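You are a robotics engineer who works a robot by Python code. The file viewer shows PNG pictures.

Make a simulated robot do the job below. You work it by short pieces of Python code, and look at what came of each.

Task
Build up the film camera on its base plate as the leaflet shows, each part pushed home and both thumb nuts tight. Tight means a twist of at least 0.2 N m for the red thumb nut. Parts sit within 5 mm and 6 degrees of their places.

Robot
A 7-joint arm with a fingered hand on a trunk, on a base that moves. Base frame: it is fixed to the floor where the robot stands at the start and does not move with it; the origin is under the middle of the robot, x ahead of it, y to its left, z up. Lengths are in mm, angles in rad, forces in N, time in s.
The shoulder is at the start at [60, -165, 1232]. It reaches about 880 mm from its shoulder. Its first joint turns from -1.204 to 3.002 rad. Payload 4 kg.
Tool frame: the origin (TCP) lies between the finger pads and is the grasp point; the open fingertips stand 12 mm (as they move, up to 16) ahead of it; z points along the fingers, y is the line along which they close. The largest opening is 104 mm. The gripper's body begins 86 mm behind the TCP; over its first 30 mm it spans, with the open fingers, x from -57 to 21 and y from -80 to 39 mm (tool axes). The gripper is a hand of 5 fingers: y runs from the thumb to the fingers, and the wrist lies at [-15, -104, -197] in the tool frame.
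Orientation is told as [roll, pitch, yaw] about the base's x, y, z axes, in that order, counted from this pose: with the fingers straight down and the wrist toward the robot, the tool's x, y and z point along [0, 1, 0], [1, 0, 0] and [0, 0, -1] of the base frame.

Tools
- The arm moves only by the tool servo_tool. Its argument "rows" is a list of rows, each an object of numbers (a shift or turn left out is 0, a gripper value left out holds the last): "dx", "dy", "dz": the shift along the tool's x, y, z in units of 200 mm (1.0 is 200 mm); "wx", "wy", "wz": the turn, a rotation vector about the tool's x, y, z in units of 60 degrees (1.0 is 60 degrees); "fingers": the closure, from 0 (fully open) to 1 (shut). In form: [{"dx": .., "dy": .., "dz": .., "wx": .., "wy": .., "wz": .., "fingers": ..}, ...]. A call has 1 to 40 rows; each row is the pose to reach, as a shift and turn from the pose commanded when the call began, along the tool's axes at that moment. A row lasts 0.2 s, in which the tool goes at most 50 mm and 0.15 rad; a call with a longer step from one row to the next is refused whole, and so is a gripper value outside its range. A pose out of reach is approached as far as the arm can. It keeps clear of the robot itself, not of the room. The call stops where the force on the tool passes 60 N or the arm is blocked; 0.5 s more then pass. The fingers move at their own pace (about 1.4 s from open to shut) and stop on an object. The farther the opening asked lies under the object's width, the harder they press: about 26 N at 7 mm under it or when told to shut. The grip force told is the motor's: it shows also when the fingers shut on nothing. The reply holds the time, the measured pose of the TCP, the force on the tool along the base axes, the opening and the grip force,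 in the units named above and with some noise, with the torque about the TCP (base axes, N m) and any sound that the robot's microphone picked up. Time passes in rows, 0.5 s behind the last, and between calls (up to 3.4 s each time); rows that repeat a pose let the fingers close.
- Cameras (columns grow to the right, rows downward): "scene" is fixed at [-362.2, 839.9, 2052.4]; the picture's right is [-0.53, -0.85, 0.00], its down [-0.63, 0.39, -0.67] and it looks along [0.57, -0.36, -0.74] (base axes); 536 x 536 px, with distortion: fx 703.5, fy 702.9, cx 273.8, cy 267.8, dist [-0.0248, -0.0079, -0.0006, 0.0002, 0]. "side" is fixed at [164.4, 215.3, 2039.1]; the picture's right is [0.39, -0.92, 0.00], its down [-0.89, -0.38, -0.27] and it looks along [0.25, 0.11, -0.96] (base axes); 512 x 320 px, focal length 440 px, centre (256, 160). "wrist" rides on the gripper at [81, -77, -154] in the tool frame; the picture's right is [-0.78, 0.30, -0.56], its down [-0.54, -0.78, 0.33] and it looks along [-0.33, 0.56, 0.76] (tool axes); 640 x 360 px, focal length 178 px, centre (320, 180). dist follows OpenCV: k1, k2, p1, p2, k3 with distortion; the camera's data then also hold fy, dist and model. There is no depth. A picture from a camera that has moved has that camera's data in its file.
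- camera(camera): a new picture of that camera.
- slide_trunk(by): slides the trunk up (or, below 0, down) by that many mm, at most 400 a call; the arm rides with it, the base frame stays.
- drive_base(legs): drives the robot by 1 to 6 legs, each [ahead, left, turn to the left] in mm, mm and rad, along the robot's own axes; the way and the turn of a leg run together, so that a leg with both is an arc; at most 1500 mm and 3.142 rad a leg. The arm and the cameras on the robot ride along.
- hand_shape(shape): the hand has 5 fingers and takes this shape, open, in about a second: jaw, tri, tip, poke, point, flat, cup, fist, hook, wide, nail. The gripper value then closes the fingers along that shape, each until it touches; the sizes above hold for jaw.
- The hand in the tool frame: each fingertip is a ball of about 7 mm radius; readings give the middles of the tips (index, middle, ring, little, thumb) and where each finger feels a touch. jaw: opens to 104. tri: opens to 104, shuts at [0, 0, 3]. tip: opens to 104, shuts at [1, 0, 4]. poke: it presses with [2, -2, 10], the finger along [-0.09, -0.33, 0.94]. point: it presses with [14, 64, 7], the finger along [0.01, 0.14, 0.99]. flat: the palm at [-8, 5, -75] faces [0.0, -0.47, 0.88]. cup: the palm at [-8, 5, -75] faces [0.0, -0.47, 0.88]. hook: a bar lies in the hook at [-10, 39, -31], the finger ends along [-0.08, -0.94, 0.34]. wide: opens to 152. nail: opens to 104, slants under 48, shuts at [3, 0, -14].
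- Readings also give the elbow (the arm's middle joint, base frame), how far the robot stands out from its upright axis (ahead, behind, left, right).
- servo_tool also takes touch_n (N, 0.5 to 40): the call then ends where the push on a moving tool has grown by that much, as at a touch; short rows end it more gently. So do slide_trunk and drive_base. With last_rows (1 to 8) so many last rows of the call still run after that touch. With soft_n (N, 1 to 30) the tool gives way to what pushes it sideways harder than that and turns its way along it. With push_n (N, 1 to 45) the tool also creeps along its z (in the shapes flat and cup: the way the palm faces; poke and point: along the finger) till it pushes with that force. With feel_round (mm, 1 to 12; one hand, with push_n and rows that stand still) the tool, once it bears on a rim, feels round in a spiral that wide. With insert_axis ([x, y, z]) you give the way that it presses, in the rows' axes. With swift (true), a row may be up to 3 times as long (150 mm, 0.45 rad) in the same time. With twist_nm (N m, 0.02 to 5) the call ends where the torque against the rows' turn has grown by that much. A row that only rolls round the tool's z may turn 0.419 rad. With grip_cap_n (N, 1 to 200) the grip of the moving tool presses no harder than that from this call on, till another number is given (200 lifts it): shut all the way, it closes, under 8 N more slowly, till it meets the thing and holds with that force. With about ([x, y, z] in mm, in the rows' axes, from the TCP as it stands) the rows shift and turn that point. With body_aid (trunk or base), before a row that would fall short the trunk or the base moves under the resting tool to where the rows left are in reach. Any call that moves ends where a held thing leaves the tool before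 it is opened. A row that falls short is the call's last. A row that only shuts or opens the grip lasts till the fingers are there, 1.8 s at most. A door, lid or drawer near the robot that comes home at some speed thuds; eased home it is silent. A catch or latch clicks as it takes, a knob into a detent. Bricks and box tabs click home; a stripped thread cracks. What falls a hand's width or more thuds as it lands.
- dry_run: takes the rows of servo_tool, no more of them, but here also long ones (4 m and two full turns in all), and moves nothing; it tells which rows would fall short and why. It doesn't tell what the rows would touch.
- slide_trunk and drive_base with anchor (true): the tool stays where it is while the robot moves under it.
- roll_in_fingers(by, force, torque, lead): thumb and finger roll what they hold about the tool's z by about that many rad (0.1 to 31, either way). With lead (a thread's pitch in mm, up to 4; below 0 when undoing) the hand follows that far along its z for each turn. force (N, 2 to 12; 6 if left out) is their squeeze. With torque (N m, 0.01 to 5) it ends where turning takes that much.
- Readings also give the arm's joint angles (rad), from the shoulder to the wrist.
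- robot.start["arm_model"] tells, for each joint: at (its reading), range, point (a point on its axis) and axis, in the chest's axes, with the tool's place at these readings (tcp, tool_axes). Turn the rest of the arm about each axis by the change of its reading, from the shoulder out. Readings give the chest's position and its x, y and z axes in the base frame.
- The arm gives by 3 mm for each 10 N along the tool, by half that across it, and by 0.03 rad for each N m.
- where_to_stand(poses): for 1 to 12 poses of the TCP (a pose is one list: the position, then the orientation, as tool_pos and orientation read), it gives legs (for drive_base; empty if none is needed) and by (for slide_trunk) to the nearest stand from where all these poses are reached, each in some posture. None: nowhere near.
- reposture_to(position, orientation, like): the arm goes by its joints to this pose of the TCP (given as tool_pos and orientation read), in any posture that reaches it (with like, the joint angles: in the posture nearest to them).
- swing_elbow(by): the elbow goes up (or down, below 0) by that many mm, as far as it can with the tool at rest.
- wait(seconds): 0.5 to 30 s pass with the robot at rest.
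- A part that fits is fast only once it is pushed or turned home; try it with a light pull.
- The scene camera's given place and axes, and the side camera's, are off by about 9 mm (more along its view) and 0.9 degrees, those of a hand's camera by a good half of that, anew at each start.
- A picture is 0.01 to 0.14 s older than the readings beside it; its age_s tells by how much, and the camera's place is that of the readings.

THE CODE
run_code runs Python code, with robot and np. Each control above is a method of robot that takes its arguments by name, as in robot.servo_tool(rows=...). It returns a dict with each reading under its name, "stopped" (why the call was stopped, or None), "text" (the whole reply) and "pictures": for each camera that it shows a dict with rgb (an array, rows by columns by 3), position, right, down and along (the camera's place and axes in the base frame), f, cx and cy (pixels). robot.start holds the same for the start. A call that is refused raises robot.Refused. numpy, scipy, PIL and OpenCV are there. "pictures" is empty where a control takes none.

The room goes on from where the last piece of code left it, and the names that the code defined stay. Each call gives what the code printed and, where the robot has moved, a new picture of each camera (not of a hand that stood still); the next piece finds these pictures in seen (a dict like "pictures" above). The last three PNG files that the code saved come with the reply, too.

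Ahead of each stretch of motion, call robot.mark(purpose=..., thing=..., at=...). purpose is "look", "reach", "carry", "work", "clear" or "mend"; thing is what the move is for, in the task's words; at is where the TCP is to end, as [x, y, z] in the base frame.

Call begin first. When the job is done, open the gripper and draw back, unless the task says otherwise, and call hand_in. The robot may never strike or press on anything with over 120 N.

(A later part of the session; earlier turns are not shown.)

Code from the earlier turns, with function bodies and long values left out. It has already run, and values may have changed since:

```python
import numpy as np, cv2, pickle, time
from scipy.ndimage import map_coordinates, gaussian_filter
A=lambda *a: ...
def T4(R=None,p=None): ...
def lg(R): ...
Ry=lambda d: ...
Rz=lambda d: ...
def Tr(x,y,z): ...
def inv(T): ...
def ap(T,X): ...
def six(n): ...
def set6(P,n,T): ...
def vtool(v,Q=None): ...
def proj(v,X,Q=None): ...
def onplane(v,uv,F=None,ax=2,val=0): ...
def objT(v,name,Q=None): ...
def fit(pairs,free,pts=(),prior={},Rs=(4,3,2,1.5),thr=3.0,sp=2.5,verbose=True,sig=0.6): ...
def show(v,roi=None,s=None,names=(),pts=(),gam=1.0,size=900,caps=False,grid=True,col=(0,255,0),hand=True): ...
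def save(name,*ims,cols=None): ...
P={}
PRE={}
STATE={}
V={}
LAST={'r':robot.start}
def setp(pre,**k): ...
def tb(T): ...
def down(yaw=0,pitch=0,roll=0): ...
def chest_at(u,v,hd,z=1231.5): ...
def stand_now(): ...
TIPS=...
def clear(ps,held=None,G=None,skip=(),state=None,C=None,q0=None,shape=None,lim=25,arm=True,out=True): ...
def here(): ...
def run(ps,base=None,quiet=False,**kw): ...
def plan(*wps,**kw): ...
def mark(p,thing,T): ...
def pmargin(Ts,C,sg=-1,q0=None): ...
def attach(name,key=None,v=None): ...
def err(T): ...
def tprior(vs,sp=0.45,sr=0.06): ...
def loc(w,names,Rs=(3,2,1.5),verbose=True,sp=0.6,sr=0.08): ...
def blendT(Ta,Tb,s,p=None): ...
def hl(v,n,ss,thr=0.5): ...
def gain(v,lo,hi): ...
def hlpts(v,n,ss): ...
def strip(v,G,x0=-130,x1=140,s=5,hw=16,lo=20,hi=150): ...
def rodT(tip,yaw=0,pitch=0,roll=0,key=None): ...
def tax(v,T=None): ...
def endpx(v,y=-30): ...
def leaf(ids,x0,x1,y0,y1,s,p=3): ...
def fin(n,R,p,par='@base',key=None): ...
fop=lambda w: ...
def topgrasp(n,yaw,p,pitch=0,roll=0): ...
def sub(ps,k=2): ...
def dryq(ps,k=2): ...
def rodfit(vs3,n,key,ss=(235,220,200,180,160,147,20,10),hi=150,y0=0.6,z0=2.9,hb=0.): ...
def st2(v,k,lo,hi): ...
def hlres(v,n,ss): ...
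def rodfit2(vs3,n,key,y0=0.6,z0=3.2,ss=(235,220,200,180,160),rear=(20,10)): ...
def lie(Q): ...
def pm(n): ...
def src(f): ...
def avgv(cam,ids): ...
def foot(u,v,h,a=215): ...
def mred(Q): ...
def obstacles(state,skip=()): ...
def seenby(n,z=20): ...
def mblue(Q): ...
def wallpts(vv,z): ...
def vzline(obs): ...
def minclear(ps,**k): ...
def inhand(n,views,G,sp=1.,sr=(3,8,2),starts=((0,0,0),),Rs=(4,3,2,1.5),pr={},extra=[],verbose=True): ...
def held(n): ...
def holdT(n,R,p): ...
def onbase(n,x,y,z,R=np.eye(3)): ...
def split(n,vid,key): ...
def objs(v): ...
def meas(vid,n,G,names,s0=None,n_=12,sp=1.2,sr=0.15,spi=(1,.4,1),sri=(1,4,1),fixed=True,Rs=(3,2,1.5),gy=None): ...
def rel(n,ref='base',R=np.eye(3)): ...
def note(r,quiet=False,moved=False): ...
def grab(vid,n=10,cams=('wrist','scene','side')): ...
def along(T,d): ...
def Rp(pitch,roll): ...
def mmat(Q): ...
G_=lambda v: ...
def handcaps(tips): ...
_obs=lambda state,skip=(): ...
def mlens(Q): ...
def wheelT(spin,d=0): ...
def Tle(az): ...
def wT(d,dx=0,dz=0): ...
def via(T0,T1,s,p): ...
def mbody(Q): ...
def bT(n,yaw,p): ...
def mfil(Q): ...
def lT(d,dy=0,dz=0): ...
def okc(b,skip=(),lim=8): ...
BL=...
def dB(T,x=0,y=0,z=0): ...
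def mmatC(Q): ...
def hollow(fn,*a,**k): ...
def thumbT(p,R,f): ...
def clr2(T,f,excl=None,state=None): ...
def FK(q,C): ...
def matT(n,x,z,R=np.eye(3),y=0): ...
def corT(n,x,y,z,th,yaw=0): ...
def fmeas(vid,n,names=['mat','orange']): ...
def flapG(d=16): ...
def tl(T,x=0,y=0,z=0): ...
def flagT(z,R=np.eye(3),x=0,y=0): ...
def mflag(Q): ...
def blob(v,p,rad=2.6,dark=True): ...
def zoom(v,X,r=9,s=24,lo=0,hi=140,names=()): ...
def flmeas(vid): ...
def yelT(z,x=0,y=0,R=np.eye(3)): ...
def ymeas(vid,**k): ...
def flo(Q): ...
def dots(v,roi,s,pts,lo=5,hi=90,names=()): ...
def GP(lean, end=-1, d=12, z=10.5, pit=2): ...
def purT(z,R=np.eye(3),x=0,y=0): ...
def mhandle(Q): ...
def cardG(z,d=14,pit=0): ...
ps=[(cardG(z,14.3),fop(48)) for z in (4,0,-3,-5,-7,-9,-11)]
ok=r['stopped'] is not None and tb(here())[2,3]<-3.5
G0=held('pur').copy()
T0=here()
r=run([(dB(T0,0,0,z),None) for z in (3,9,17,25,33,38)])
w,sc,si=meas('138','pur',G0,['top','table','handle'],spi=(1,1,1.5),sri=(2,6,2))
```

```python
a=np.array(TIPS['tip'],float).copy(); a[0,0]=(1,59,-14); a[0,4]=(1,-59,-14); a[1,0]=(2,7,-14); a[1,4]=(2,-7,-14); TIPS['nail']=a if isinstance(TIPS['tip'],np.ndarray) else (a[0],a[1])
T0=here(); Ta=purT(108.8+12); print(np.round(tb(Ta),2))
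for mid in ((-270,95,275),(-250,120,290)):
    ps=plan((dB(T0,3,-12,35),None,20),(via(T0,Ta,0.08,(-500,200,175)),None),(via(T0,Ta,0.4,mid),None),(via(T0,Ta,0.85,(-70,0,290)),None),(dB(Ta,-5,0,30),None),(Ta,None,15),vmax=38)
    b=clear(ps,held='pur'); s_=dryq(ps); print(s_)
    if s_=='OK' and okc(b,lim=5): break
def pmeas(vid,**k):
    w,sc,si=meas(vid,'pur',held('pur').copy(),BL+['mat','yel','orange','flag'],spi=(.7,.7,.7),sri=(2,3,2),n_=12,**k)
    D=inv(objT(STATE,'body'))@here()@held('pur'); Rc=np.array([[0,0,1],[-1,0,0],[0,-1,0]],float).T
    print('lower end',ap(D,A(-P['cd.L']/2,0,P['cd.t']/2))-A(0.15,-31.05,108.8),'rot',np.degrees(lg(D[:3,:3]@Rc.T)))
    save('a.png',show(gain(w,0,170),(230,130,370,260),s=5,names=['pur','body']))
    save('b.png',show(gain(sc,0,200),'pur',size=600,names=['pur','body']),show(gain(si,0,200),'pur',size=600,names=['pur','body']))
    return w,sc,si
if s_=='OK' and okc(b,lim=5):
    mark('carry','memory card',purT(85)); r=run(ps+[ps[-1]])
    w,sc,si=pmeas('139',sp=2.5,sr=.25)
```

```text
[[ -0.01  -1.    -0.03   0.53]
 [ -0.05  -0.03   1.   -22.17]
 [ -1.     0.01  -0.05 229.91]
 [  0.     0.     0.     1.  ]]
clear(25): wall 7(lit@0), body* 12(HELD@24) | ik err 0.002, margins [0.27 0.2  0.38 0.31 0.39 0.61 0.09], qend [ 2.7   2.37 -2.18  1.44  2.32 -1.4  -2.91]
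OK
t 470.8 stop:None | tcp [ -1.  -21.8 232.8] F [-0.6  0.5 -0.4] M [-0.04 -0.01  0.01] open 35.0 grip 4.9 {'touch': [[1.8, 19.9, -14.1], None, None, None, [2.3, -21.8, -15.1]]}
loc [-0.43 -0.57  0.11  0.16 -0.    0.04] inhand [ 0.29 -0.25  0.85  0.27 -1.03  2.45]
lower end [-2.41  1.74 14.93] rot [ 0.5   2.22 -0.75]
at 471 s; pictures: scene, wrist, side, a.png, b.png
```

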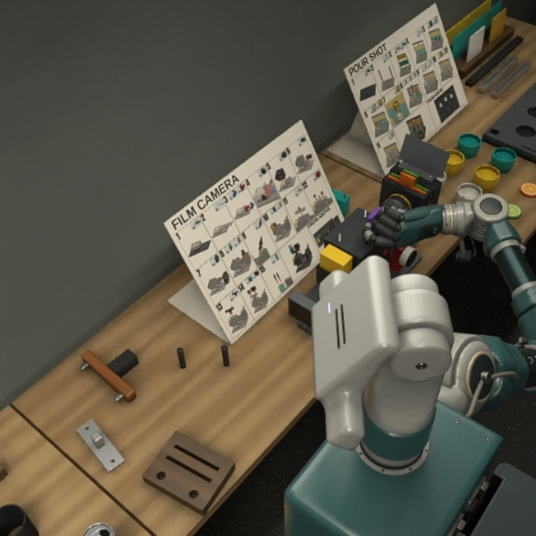

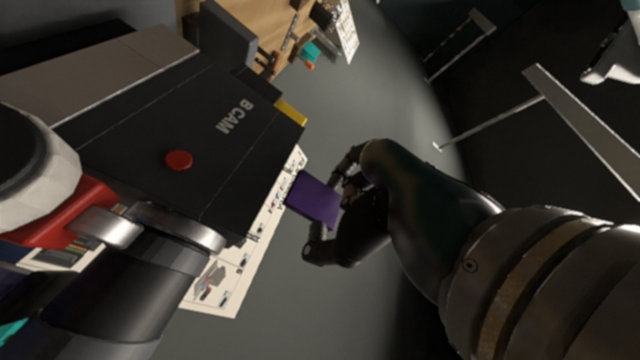

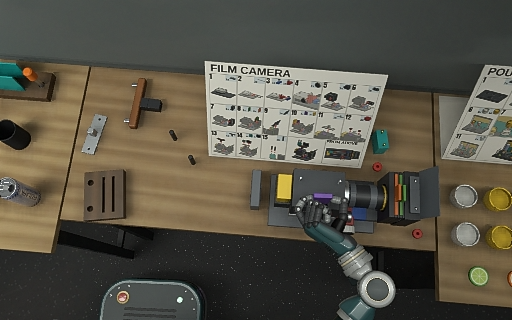

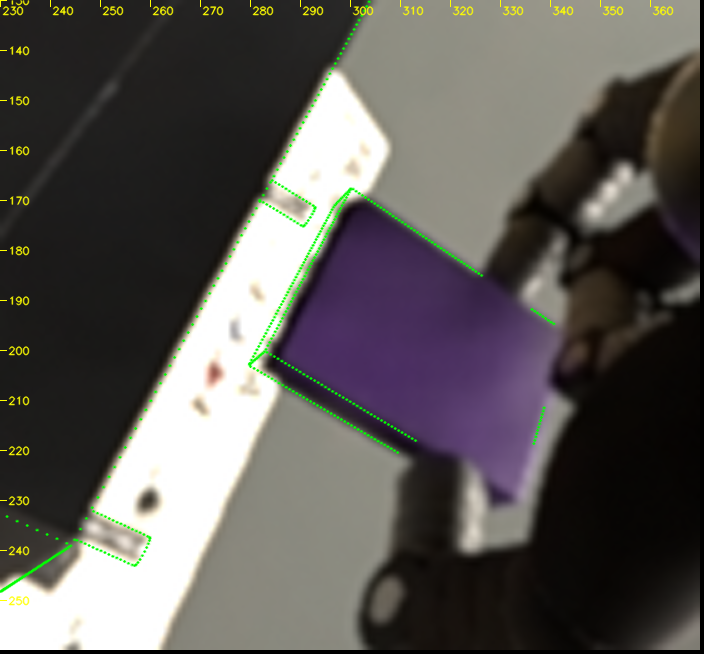

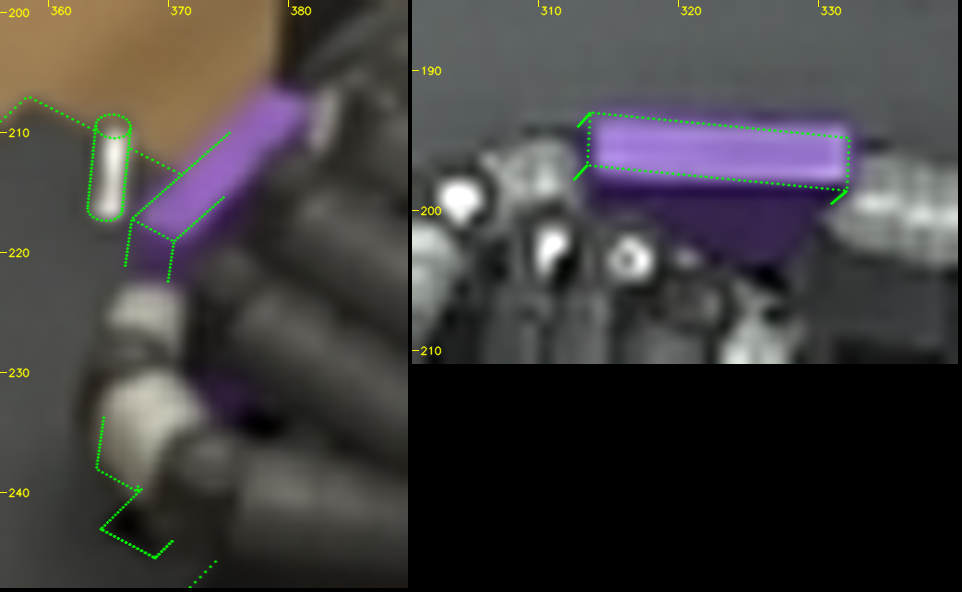

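```python
roi=(270,155,350,240)
save('a.png',show(V['wr138'],roi,s=8,names=['pur']),show(w,roi,s=8,names=['pur']),show(w,roi,s=8,names=[]))
save('b.png',show(gain(w,0,120),(0,0,330,300),s=4,names=['body','yel','lens']))
```

```text
at 471 s; pictures: a.png, b.png
```

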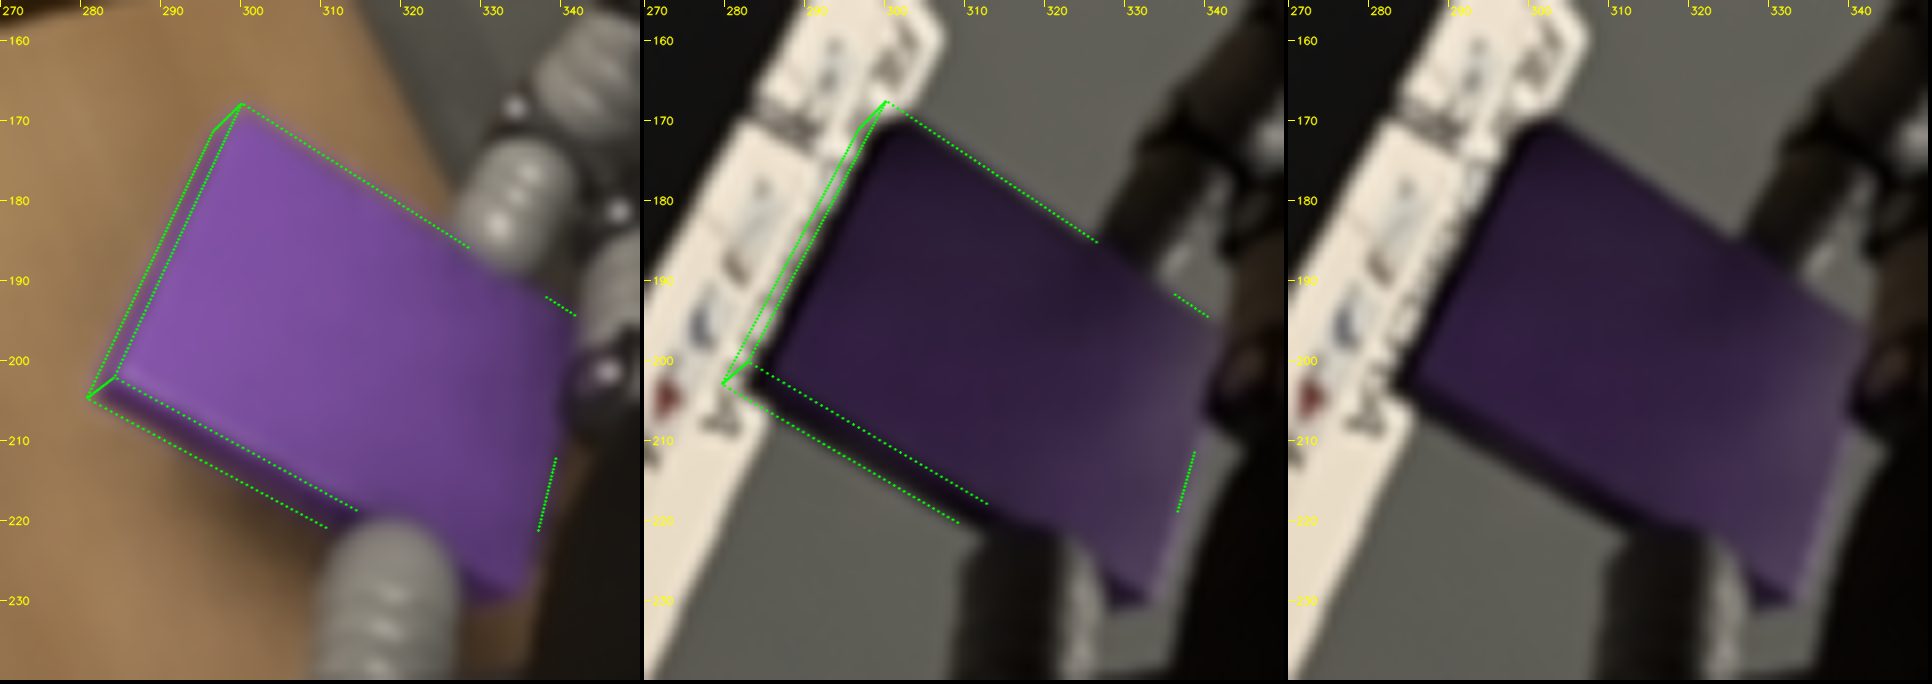

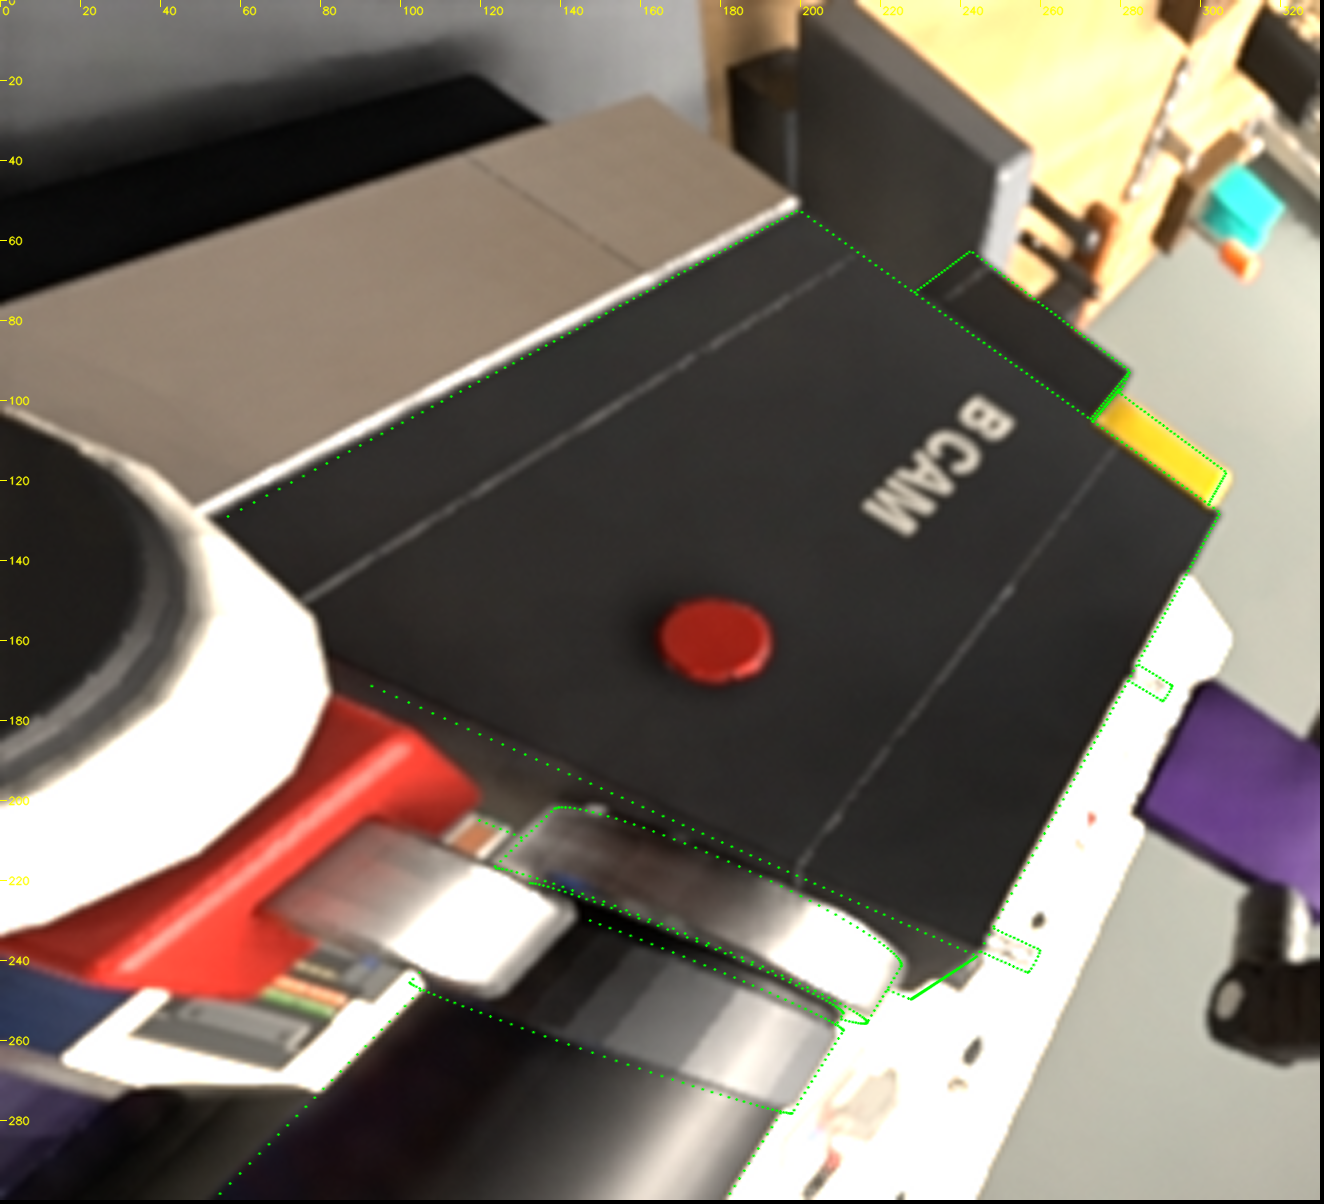

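```python
key=STATE['pur']; Gc=held('pur').copy(); C0_=ap(Gc,A(11.5,0,4.1)); print(C0_)
Rc=np.array([[0,0,1],[-1,0,0],[0,-1,0]],float).T
def prep():
    D=inv(objT(STATE,'body'))@here()@held('pur')
    print('lower end',ap(D,A(-P['cd.L']/2,0,P['cd.t']/2))-A(0.15,-31.05,108.8),'rot',np.degrees(lg(D[:3,:3]@Rc.T)))
res=[]
for ry in (-8,-4,0,4,8):
  for rz in (-2,0):
    PRE[key]=Gc; set6(P,key,Tr(*C0_)@T4(Ry(ry)@Rz(rz),(0,0,0))@Tr(*-C0_)); setp('cd',L=55,w=39.4,t=8.4)
    pr={k:(P[k],s) for k,s in zip(six(key),(1.5,1.5,1.5,2,4,2))}; pr.update({'cd.L':(55,.6),'cd.w':(39.4,.4),'cd.t':(8.4,.4)})
    fit([(w,['pur']),(sc,['pur']),(si,['pur'])],list(pr),prior=pr,Rs=(3,2,1.5,1.2),sp=1.0,verbose=False)
    sc_=sum((s['w']*np.exp(-(s['off']/0.5)**2)).sum() for s in fit.SS); res.append((sc_,{k:P[k] for k in pr}))
    print(ry,rz,round(sc_),A(*[P[k] for k in pr]),end=' '); prep()
P.update(max(res,key=lambda a:a[0])[1]); prep()
save('a.png',show(w,roi,s=8,names=['pur']),show(sc,'pur',size=600,names=['pur']),show(si,'pur',size=600,names=['pur']))
```

```text
[  1.96  -0.03 -11.39]
-8 -2 221 [-0.72  0.32  0.42 -1.96 -1.23  0.57 54.5  39.13  8.68] lower end [-2.85  2.75 15.93] rot [1.68 2.95 1.19]
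-8 0 218 [-0.76  0.3   0.43 -1.96 -1.3   0.68 54.49 39.15  8.66] lower end [-2.92  2.83 15.97] rot [1.75 3.06 1.19]
-4 -2 220 [-0.66  0.33  0.43 -2.   -1.08  0.49 54.52 39.12  8.69] lower end [-2.8   2.66 15.88] rot [1.53 2.87 1.23]
-4 0 219 [-0.69  0.29  0.4  -1.92 -1.17  0.6  54.51 39.16  8.67] lower end [-2.85  2.71 15.91] rot [1.62 2.98 1.15]
0 -2 217 [-0.54  0.3   0.41 -1.83 -0.88  0.4  54.62 39.14  8.67] lower end [-2.73  2.51 15.76] rot [1.34 2.76 1.07]
0 0 218 [-0.6   0.3   0.41 -1.9  -1.02  0.53 54.58 39.16  8.65] lower end [-2.81  2.62 15.82] rot [1.47 2.9  1.13]
4 -2 217 [-0.39  0.24  0.35 -1.66 -0.6   0.24 54.69 39.16  8.66] lower end [-2.57  2.26 15.62] rot [1.06 2.58 0.9 ]
4 0 219 [-0.5   0.27  0.41 -1.88 -0.86  0.44 54.64 39.12  8.7 ] lower end [-2.72  2.48 15.71] rot [1.31 2.81 1.11]
8 -2 269 [ 0.27 -0.27 -0.45 -1.75  3.88 -1.91 53.78 38.56  8.65] lower end [-0.38 -1.59 16.41] rot [-3.35  0.3   1.05]
8 0 266 [ 0.26 -0.31 -0.46 -1.71  3.83 -1.83 53.75 38.58  8.67] lower end [-0.4  -1.57 16.42] rot [-3.29  0.38  1.01]
lower end [-0.38 -1.59 16.41] rot [-3.35  0.3   1.05]
at 471 s; pictures: a.png
```

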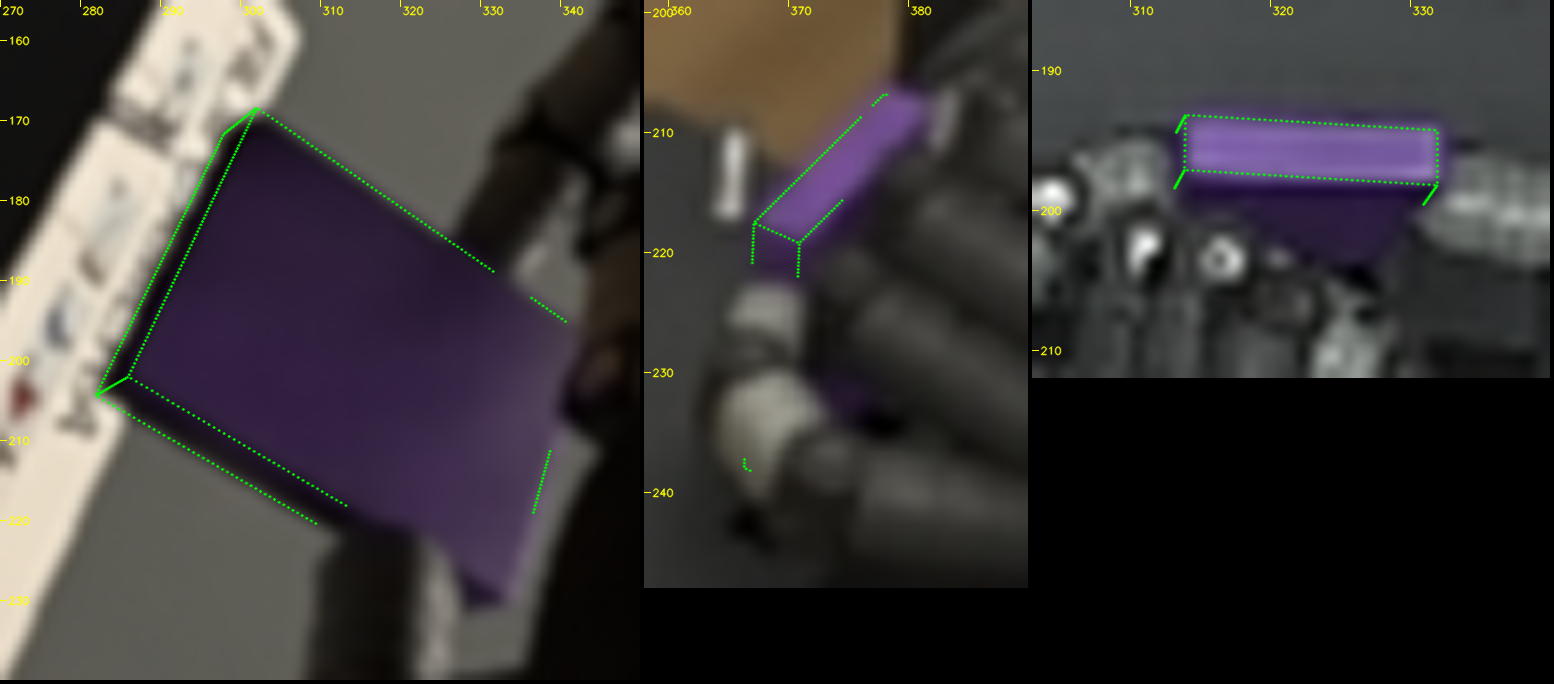

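```python
T0=here(); Ta=purT(108.8+3)
r=run([(blendT(T0,Ta,s),None) for s in (0.2,0.5,0.8,0.95,1,1)],touch_n=2)
def pmeas(vid,**k):
    w,sc,si=meas(vid,'pur',held('pur').copy(),BL+['mat','yel','orange','flag'],spi=(.5,.5,.5),sri=(1,1.5,1),n_=16,Rs=(1.8,1.5,1.2),**k); prep()
    save('a.png',show(w,(262,150,350,240),s=7,names=['pur','body']),show(gain(sc,0,160),'pur',size=600,names=['pur','body']),show(gain(si,0,160),'pur',size=600,names=['pur','body']))
    return w,sc,si
w,sc,si=pmeas('140')
```

```text
t 472.2 stop:None | tcp [  1.  -22.3 220.7] F [ 0.3 -0.3 -0.2] M [-0.01 -0.02  0.  ] open 35.0 grip 4.9 {'touch': [[1.9, 19.3, -13.8], None, None, None, [1.8, -21.5, -14.8]]}
loc [-0.24 -0.34  0.17  0.09 -0.03 -0.06] inhand [ 0.02  0.19  0.18  0.17 -0.65  0.04]
lower end [0.4  0.7  2.78] rot [0.6  0.19 0.14]
at 472 s; pictures: scene, wrist, side, a.png
```

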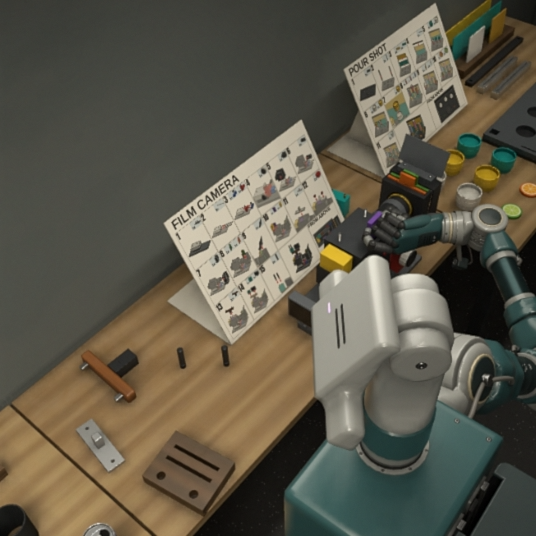

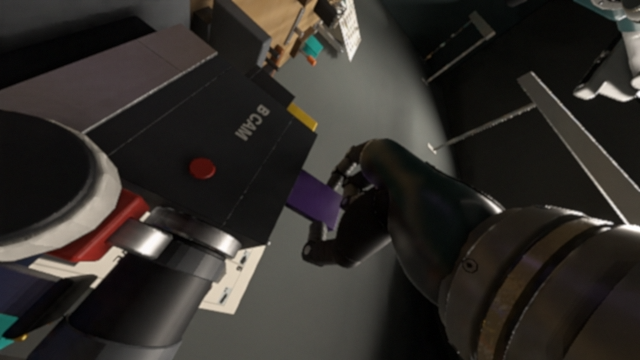

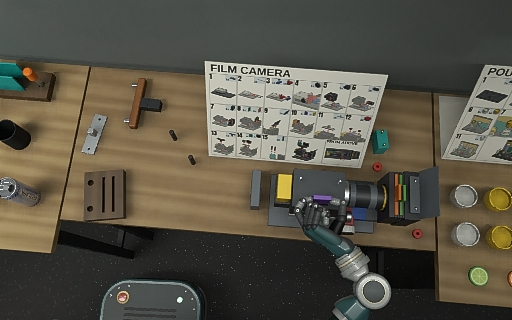

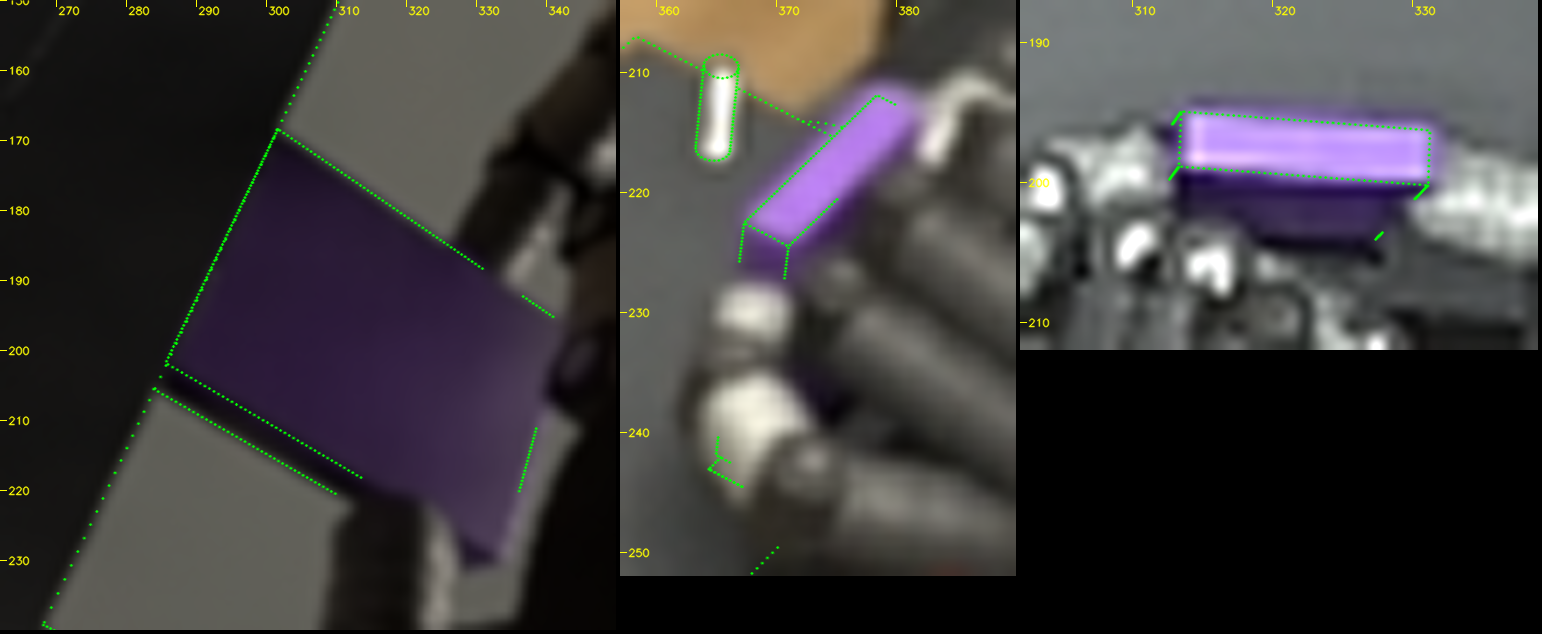

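```python
ps=[(purT(108.8+z,y=0.2),None) for z in (2.2,1.2,0,-1.3,-3,-5,-8)]
r=run(ps,touch_n=1.5); err(ps[-1][0])
if r['stopped'] is None:
    ps=[(purT(108.8+z,y=0.1),None) for z in (-12,-16,-19.5,-22,-24,-26,-28,-30)]
    r=run(ps,touch_n=3)
w,sc,si=pmeas('141')
```

```text
t 474.1 stop:None | tcp [  1.1 -21.9 210.7] F [-0.9 -0.3  0.1] M [-0.01 -0.01 -0.03] open 34.9 grip 5.0 {'touch': [[2.1, 19.7, -13.5], None, None, None, [0.6, -19.5, -15.0]]}
err tool axes [-1.06 -0.91  0.38] [ 0.39 -0.17 -0.01]
t 476.6 stop:stopped in row 8: the force on the tool changed by as much as was asked; the commanded pose now lies on the row's line, as far along as the tool got | tcp [ -0.7 -22.9 189.1] F [ 0.9 -0.8  1.3] M [ 0.   -0.05  0.06] open 34.8 grip 4.9 {'touch': [[2.1, 20.1, -14.1], None, None, None, [1.8, -19.7, -13.6]], 'stopped in row 8': "the force on the tool changed by as much as was asked; the commanded pose now lies on the row's line, as far along as the tool got"}
loc [ 0.2  -0.46  0.53  0.07  0.16 -0.03] inhand [-0.19  0.11 -0.   -0.09  0.64  0.05]
lower end [ -0.79  -0.48 -28.65] rot [-0.68 -0.    0.34]
at 477 s; pictures: scene, wrist, side, a.png
```

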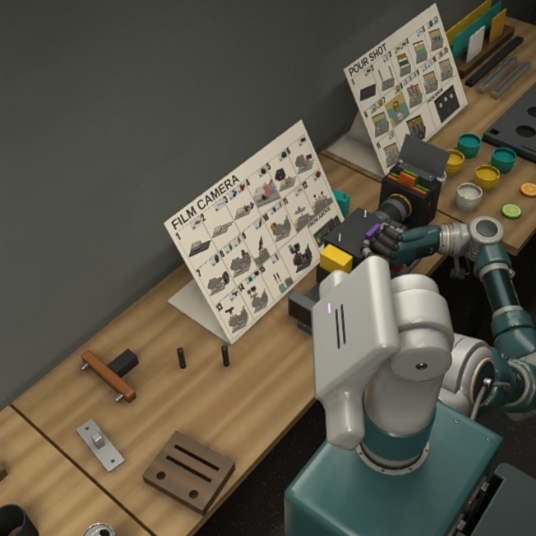

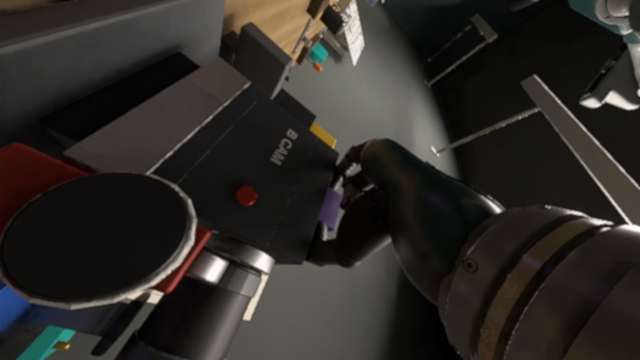

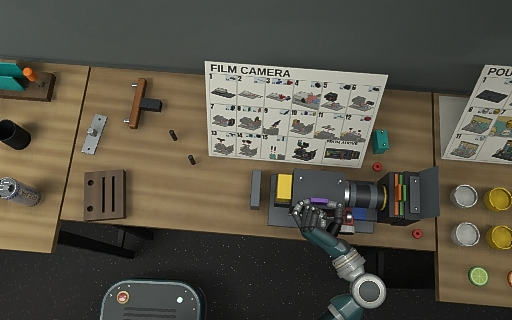

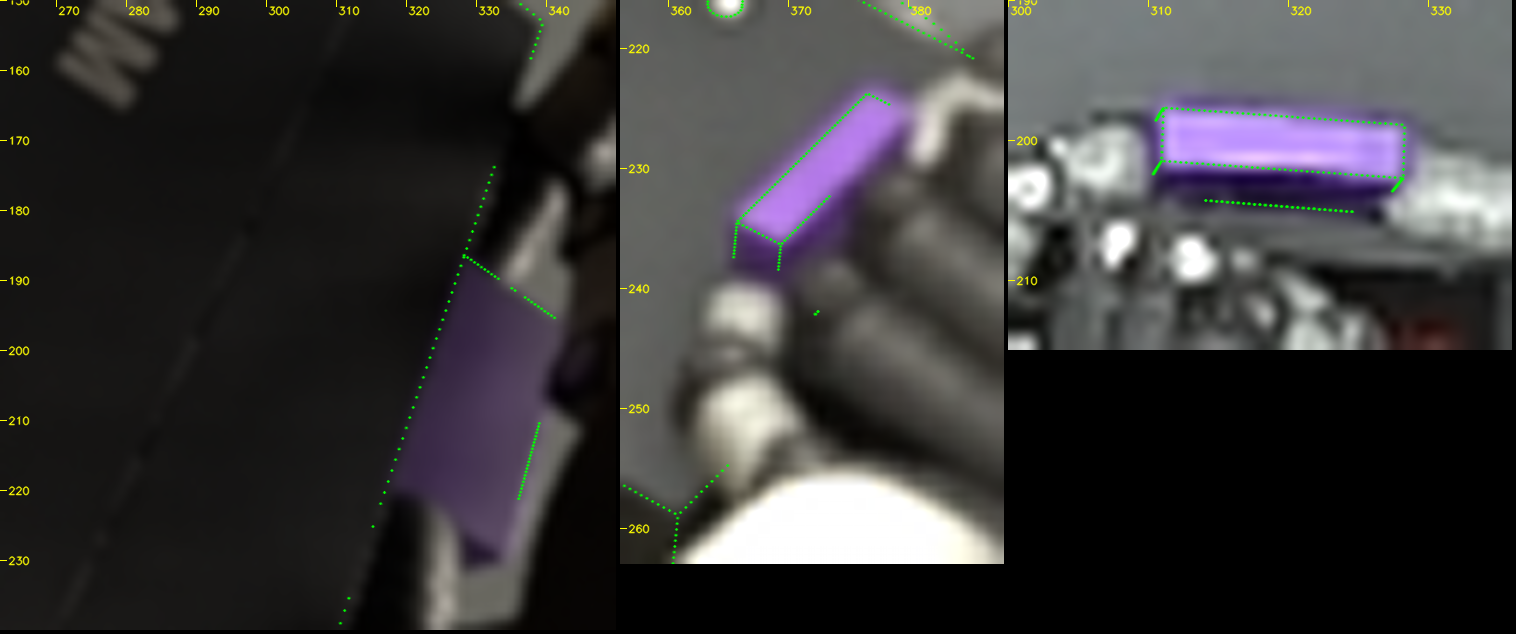

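```python
Bd=objT(STATE,'body'); v=V['wr139']
for p in ((201,217),(252.3,146.5),(276,116),(80,148),(178,87.5)): print(onplane(v,p,F=Bd,ax=1,val=-44.8))
v=V['wr106']
def lineprof(v,x,zs): 
    im=v['img'].astype(float).mean(-1); uv=proj(v,ap(Bd,np.array([[x,-25.6,z] for z in zs]))); return map_coordinates(im,[uv[:,1],uv[:,0]],order=1)
zs=np.arange(112,66,-2.)
print(zs)
for k in ('wr106','wr99','wr105','wr112'): print(k,np.round(lineprof(V[k],-5,zs)))
```

```text
[ 58.55 -44.8   79.71]
[ -5.52 -44.8   78.84]
[-50.03 -44.8   79.31]
[ 52.24 -44.8   12.85]
[-15.45 -44.8   13.67]
[112. 110. 108. 106. 104. 102. 100.  98.  96.  94.  92.  90.  88.  86.  84.  82.  80.  78.  76.  74.  72.  70.  68.]
wr106 [75. 56. 33. 22. 20. 20. 20. 19. 19. 18. 18. 18. 18. 18. 22. 29. 34. 38. 42. 43. 42. 44. 50.]
wr99 [60. 49. 39. 30. 27. 22. 21. 20. 20. 21. 21. 23. 26. 29. 32. 36. 40. 42. 44. 46. 46. 47. 47.]
wr105 [66. 59. 53. 46. 41. 35. 30. 30. 28. 29. 29. 31. 33. 36. 39. 41. 42. 45. 46. 48. 49. 50. 51.]
wr112 [71. 54. 32. 20. 19. 19. 19. 18. 18. 18. 17. 17. 17. 17. 21. 28. 35. 37. 39. 39. 39. 44. 51.]
at 477 s; pictures: none, as the robot has not moved
```

```python
fin('pur',Rc,ap(T4(np.eye(3),(0.15,-31.05,108.8-28.8))@T4(Rc,(0,0,0)),A(P['cd.L']/2,0,-P['cd.t']/2)),par='@body'); pm('pur'); pm('top')
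T0=here(); ztop=108.8-28.8+P['cd.L']
Tc=objT(STATE,'body')@T4(down(90),(0.15,-31.05,ztop+10.5))
C=chest_at(*stand_now()); Gt=topgrasp('top',0,(0,0,26)); Qt=objT(STATE,'body')@T4(down(0),(-0.3,17.9,108.8+26))
print([round(pmargin([T],C,-1),2) for T in (Tc,Gt,Qt)], LAST['r']['joint angles'])
W1=dB(T0,0,0,30); W2=via(T0,Tc,0.35,(0,-32,250)); Tpre=dB(Tc,0,0,22)
mark('clear','memory card',Tpre)
r=run([(dB(T0,0,0,1),fop(42)),(dB(T0,0,0,1.5),fop(47)),(dB(T0,0,0,2),fop(47)),(dB(T0,0,0,2),fop(47))],grip_cap_n=200)
ps=plan((W1,fop(47),15),(W2,fop(47)),(Tpre,fop(47)))
b=clear(ps[2:]); s_=dryq(ps); print(s_)
if s_=='OK' and okc(b,lim=2.5):
    r=run(ps); print(r['joint angles'])
    r=note(robot.hand_shape(shape='tip')); LAST['f']=0
    w,sc,si=grab('142',10)
    pr=dict(tprior([w],1.5,0.2)); pr.update({'purF.x':(P['purF.x'],1),'purF.y':(P['purF.y'],1),'purF.z':(P['purF.z'],3)})
    z0=P['purF.z']; fit([(w,BL+['yel','pur']),(sc,['pur']),(si,['pur'])],list(pr),prior=pr,Rs=(3,2,1.5),sp=1.8,verbose=False); print(z0,A(*[P[k] for k in pr])); LAST['T']=vtool(w)
    save('a.png',show(gain(w,0,170),(230,130,400,300),s=5,names=['pur','body','yel']))
```

```text
pur purF [  0.8 -30.2 175.9] [ 89.9 -90.    0. ]
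   box [-26.9  26.9 -19.3  19.3   0.    8.7] 
top top0 [-610.7  144.2    0. ] [ 0.   0.  80.8]
   box [-58.1  58.1 -17.5  17.5   0.    7. ] 
   box [-7.5  7.5 -7.8  7.8  7.  34.8] 
   cyl [-45.1   0.    7. ] z [0. 0. 1.] [3. 3. 0.] s
   cyl [45.1  0.   7. ] z [0. 0. 1.] [3. 3. 0.] s
[np.float64(0.38), np.float64(0.75), np.float64(0.78)] [2.791, 2.463, -2.21, 1.396, 2.227, -1.449, -3.002]
t 478.3 stop:None | tcp [ -0.4 -23.1 190.6] F [ 0.3 -0.2 -0.3] M [ 0.01 -0.01  0.02] open 46.8 grip 0.1 
clear(14): pur 11(thumb@0) | ik err 0.000, margins [0.3  0.2  0.37 0.96 0.56 0.24 0.09], qend [ 2.11  1.5  -2.14  1.14  2.23 -1.77 -1.85]
OK
t 482.0 stop:None | tcp [ -1.1 -33.7 235.7] F [1.3 0.6 0. ] M [ 0.04 -0.    0.  ] open 46.8 grip 0.0 
[2.119, 1.508, -2.126, 1.154, 2.217, -1.766, -1.838]
t 482.9 stop:None | tcp [ -0.3 -34.1 235.5] F [0.8 0.3 0.2] M [ 0.   -0.02  0.03] open 91.2 grip 0.0 
106.88779843048223 [ -1.6   -0.33   0.61   0.05   0.42  -0.31   0.12 -27.43 108.42]
at 483 s; pictures: scene, wrist, side, a.png
```

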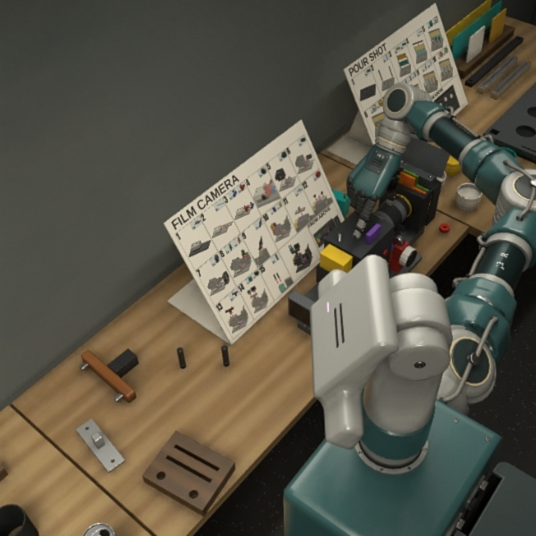

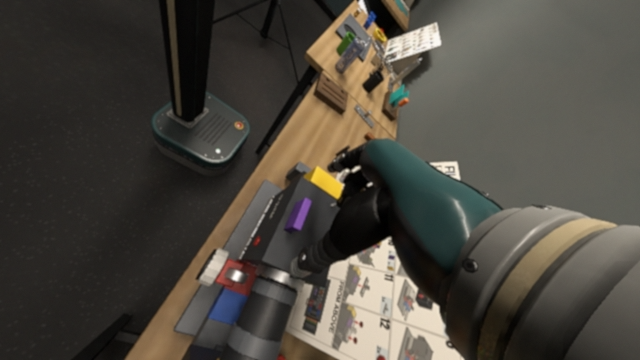

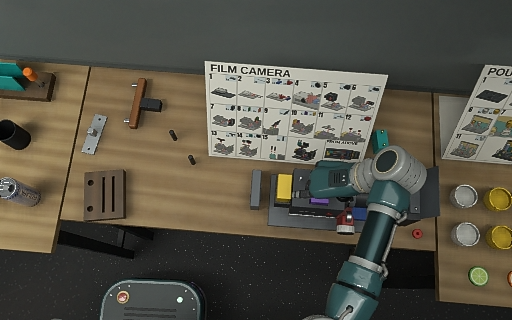

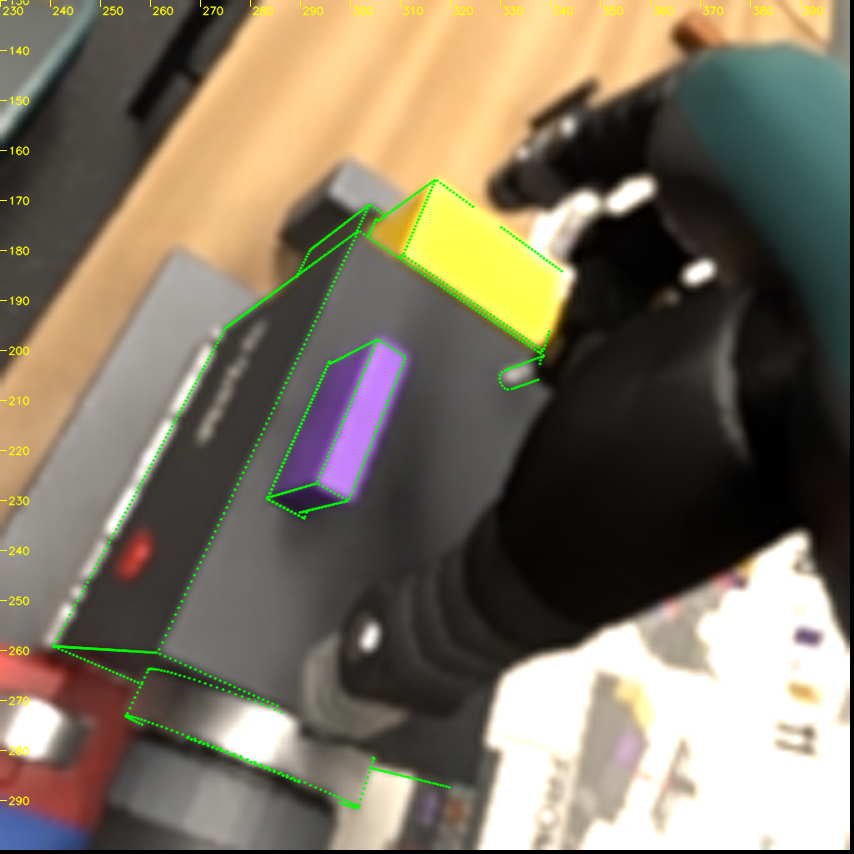

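```python
Tc=objT(STATE,'body')@T4(down(90),(0.15,-31.3,135.3+10.5)); T0=here()
mark('work','memory card',Tc)
r=run([(blendT(T0,dB(Tc,0,0,7),s),fop(o)) for s,o in ((0.1,80),(0.25,62),(0.45,44),(0.65,26),(0.85,10),(1,8),(1,8))])
r=run([(dB(Tc,0,0,z),fop(8)) for z in (4,1.5,-1,-3,-5,-7,-9,-11,-12.5,-12.5)],touch_n=24); print(r['fingertips'], inv(Tc)@here()[:,3])
```

```text
t 485.5 stop:None | tcp [  0.6 -36.1 221.6] F [-0.2  0.5 -0.1] M [0.01 0.02 0.02] open 8.8 grip 0.0 
t 487.9 stop:stopped in row 9: the force on the tool changed by as much as was asked; the commanded pose now lies on the row's line, as far along as the tool got | tcp [  0.5 -31.9 215.8] F [0.8 0.3 5.6] M [-0.08  0.08  0.  ] open 4.8 grip 0.1 {'touch': [[2.6, 11.9, 13.4], None, None, None, None], 'stopped in row 9': "the force on the tool changed by as much as was asked; the commanded pose now lies on the row's line, as far along as the tool got"}
[[1.2, 10.1, 4.9], [-9.1, -4.6, -47.7], [-25.1, -7.6, -56.3], [-36.1, -7.6, -61.8], [0.5, -11.9, 2.4]] [-2.87  0.25 -0.96  1.  ]
at 488 s; pictures: scene, wrist, side
```

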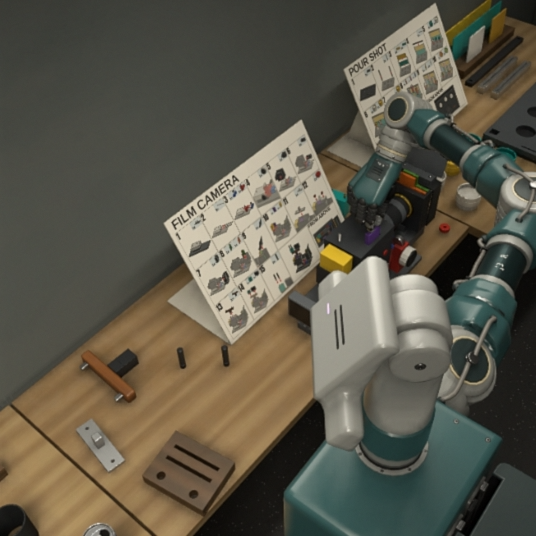

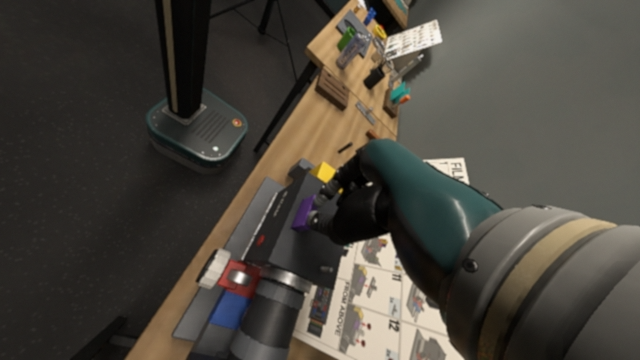

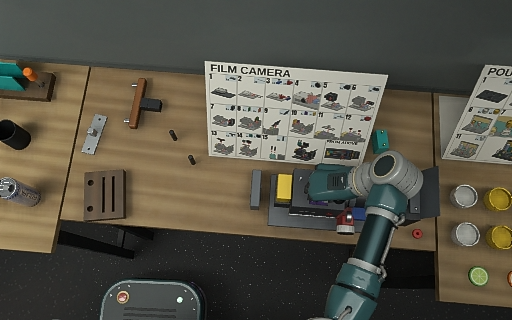

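```python
T0=here(); Gt=topgrasp('top',0,(0,0,26)); Tpre=dB(Gt,0,0,26)
ps=plan((dB(T0,0,0,30),fop(12),20),(via(T0,Tpre,0.2,(-130,20,255)),fop(30)),(via(T0,Tpre,0.7,(-440,115,180)),fop(34)),(dB(Gt,5,0,70),fop(34)),(Tpre,fop(34),20))
b=clear(ps[1:]); s_=dryq(ps); print(s_)
if s_=='OK' and okc(b,lim=4):
    mark('reach','top plate',Gt); r=run(ps)
    w,sc,si=grab('143',12); loc(w,['top','rack','handle','table'],sp=2.5,sr=.25)
    print(np.round(ap(inv(objT(STATE,'top'))@here(),np.array(r['fingertips'])),1))
    sb=seenby('top'); best=[k for k,n in sorted(sb,key=lambda a:-a[1])[:6]]; print(best)
    save('a.png',show(w,'top',size=900,names=['top']))
    save('b.png',*[show(V[k],'top',size=600,names=['top']) for k in best],cols=3)
```

```text
clear(21): top 13(idx@20), pur 20(idx@0) | ik err 0.001, margins [0.85 0.69 0.44 0.84 0.53 0.26 1.18], qend [ 1.56  0.28 -2.12  1.25  2.31 -0.52 -0.87]
OK
t 493.4 stop:None | tcp [-608.8  144.1   54. ] F [0.3 0.3 0.6] M [0.03 0.01 0.01] open 33.1 grip 0.1 
loc [ 0.15  0.98  0.83  0.11  0.   -0.2 ]
[[  0.1  23.1  48.9]
 [  8.9  -5.8 100.9]
 [ 24.8  -8.8 109.5]
 [ 35.8  -8.8 115.1]
 [ -0.  -25.3  49.9]]
['wr133', 'wr134', 'wr132', 'wr143', 'wr136', 'wr137']
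at 493 s; pictures: scene, wrist, side, a.png, b.png
```

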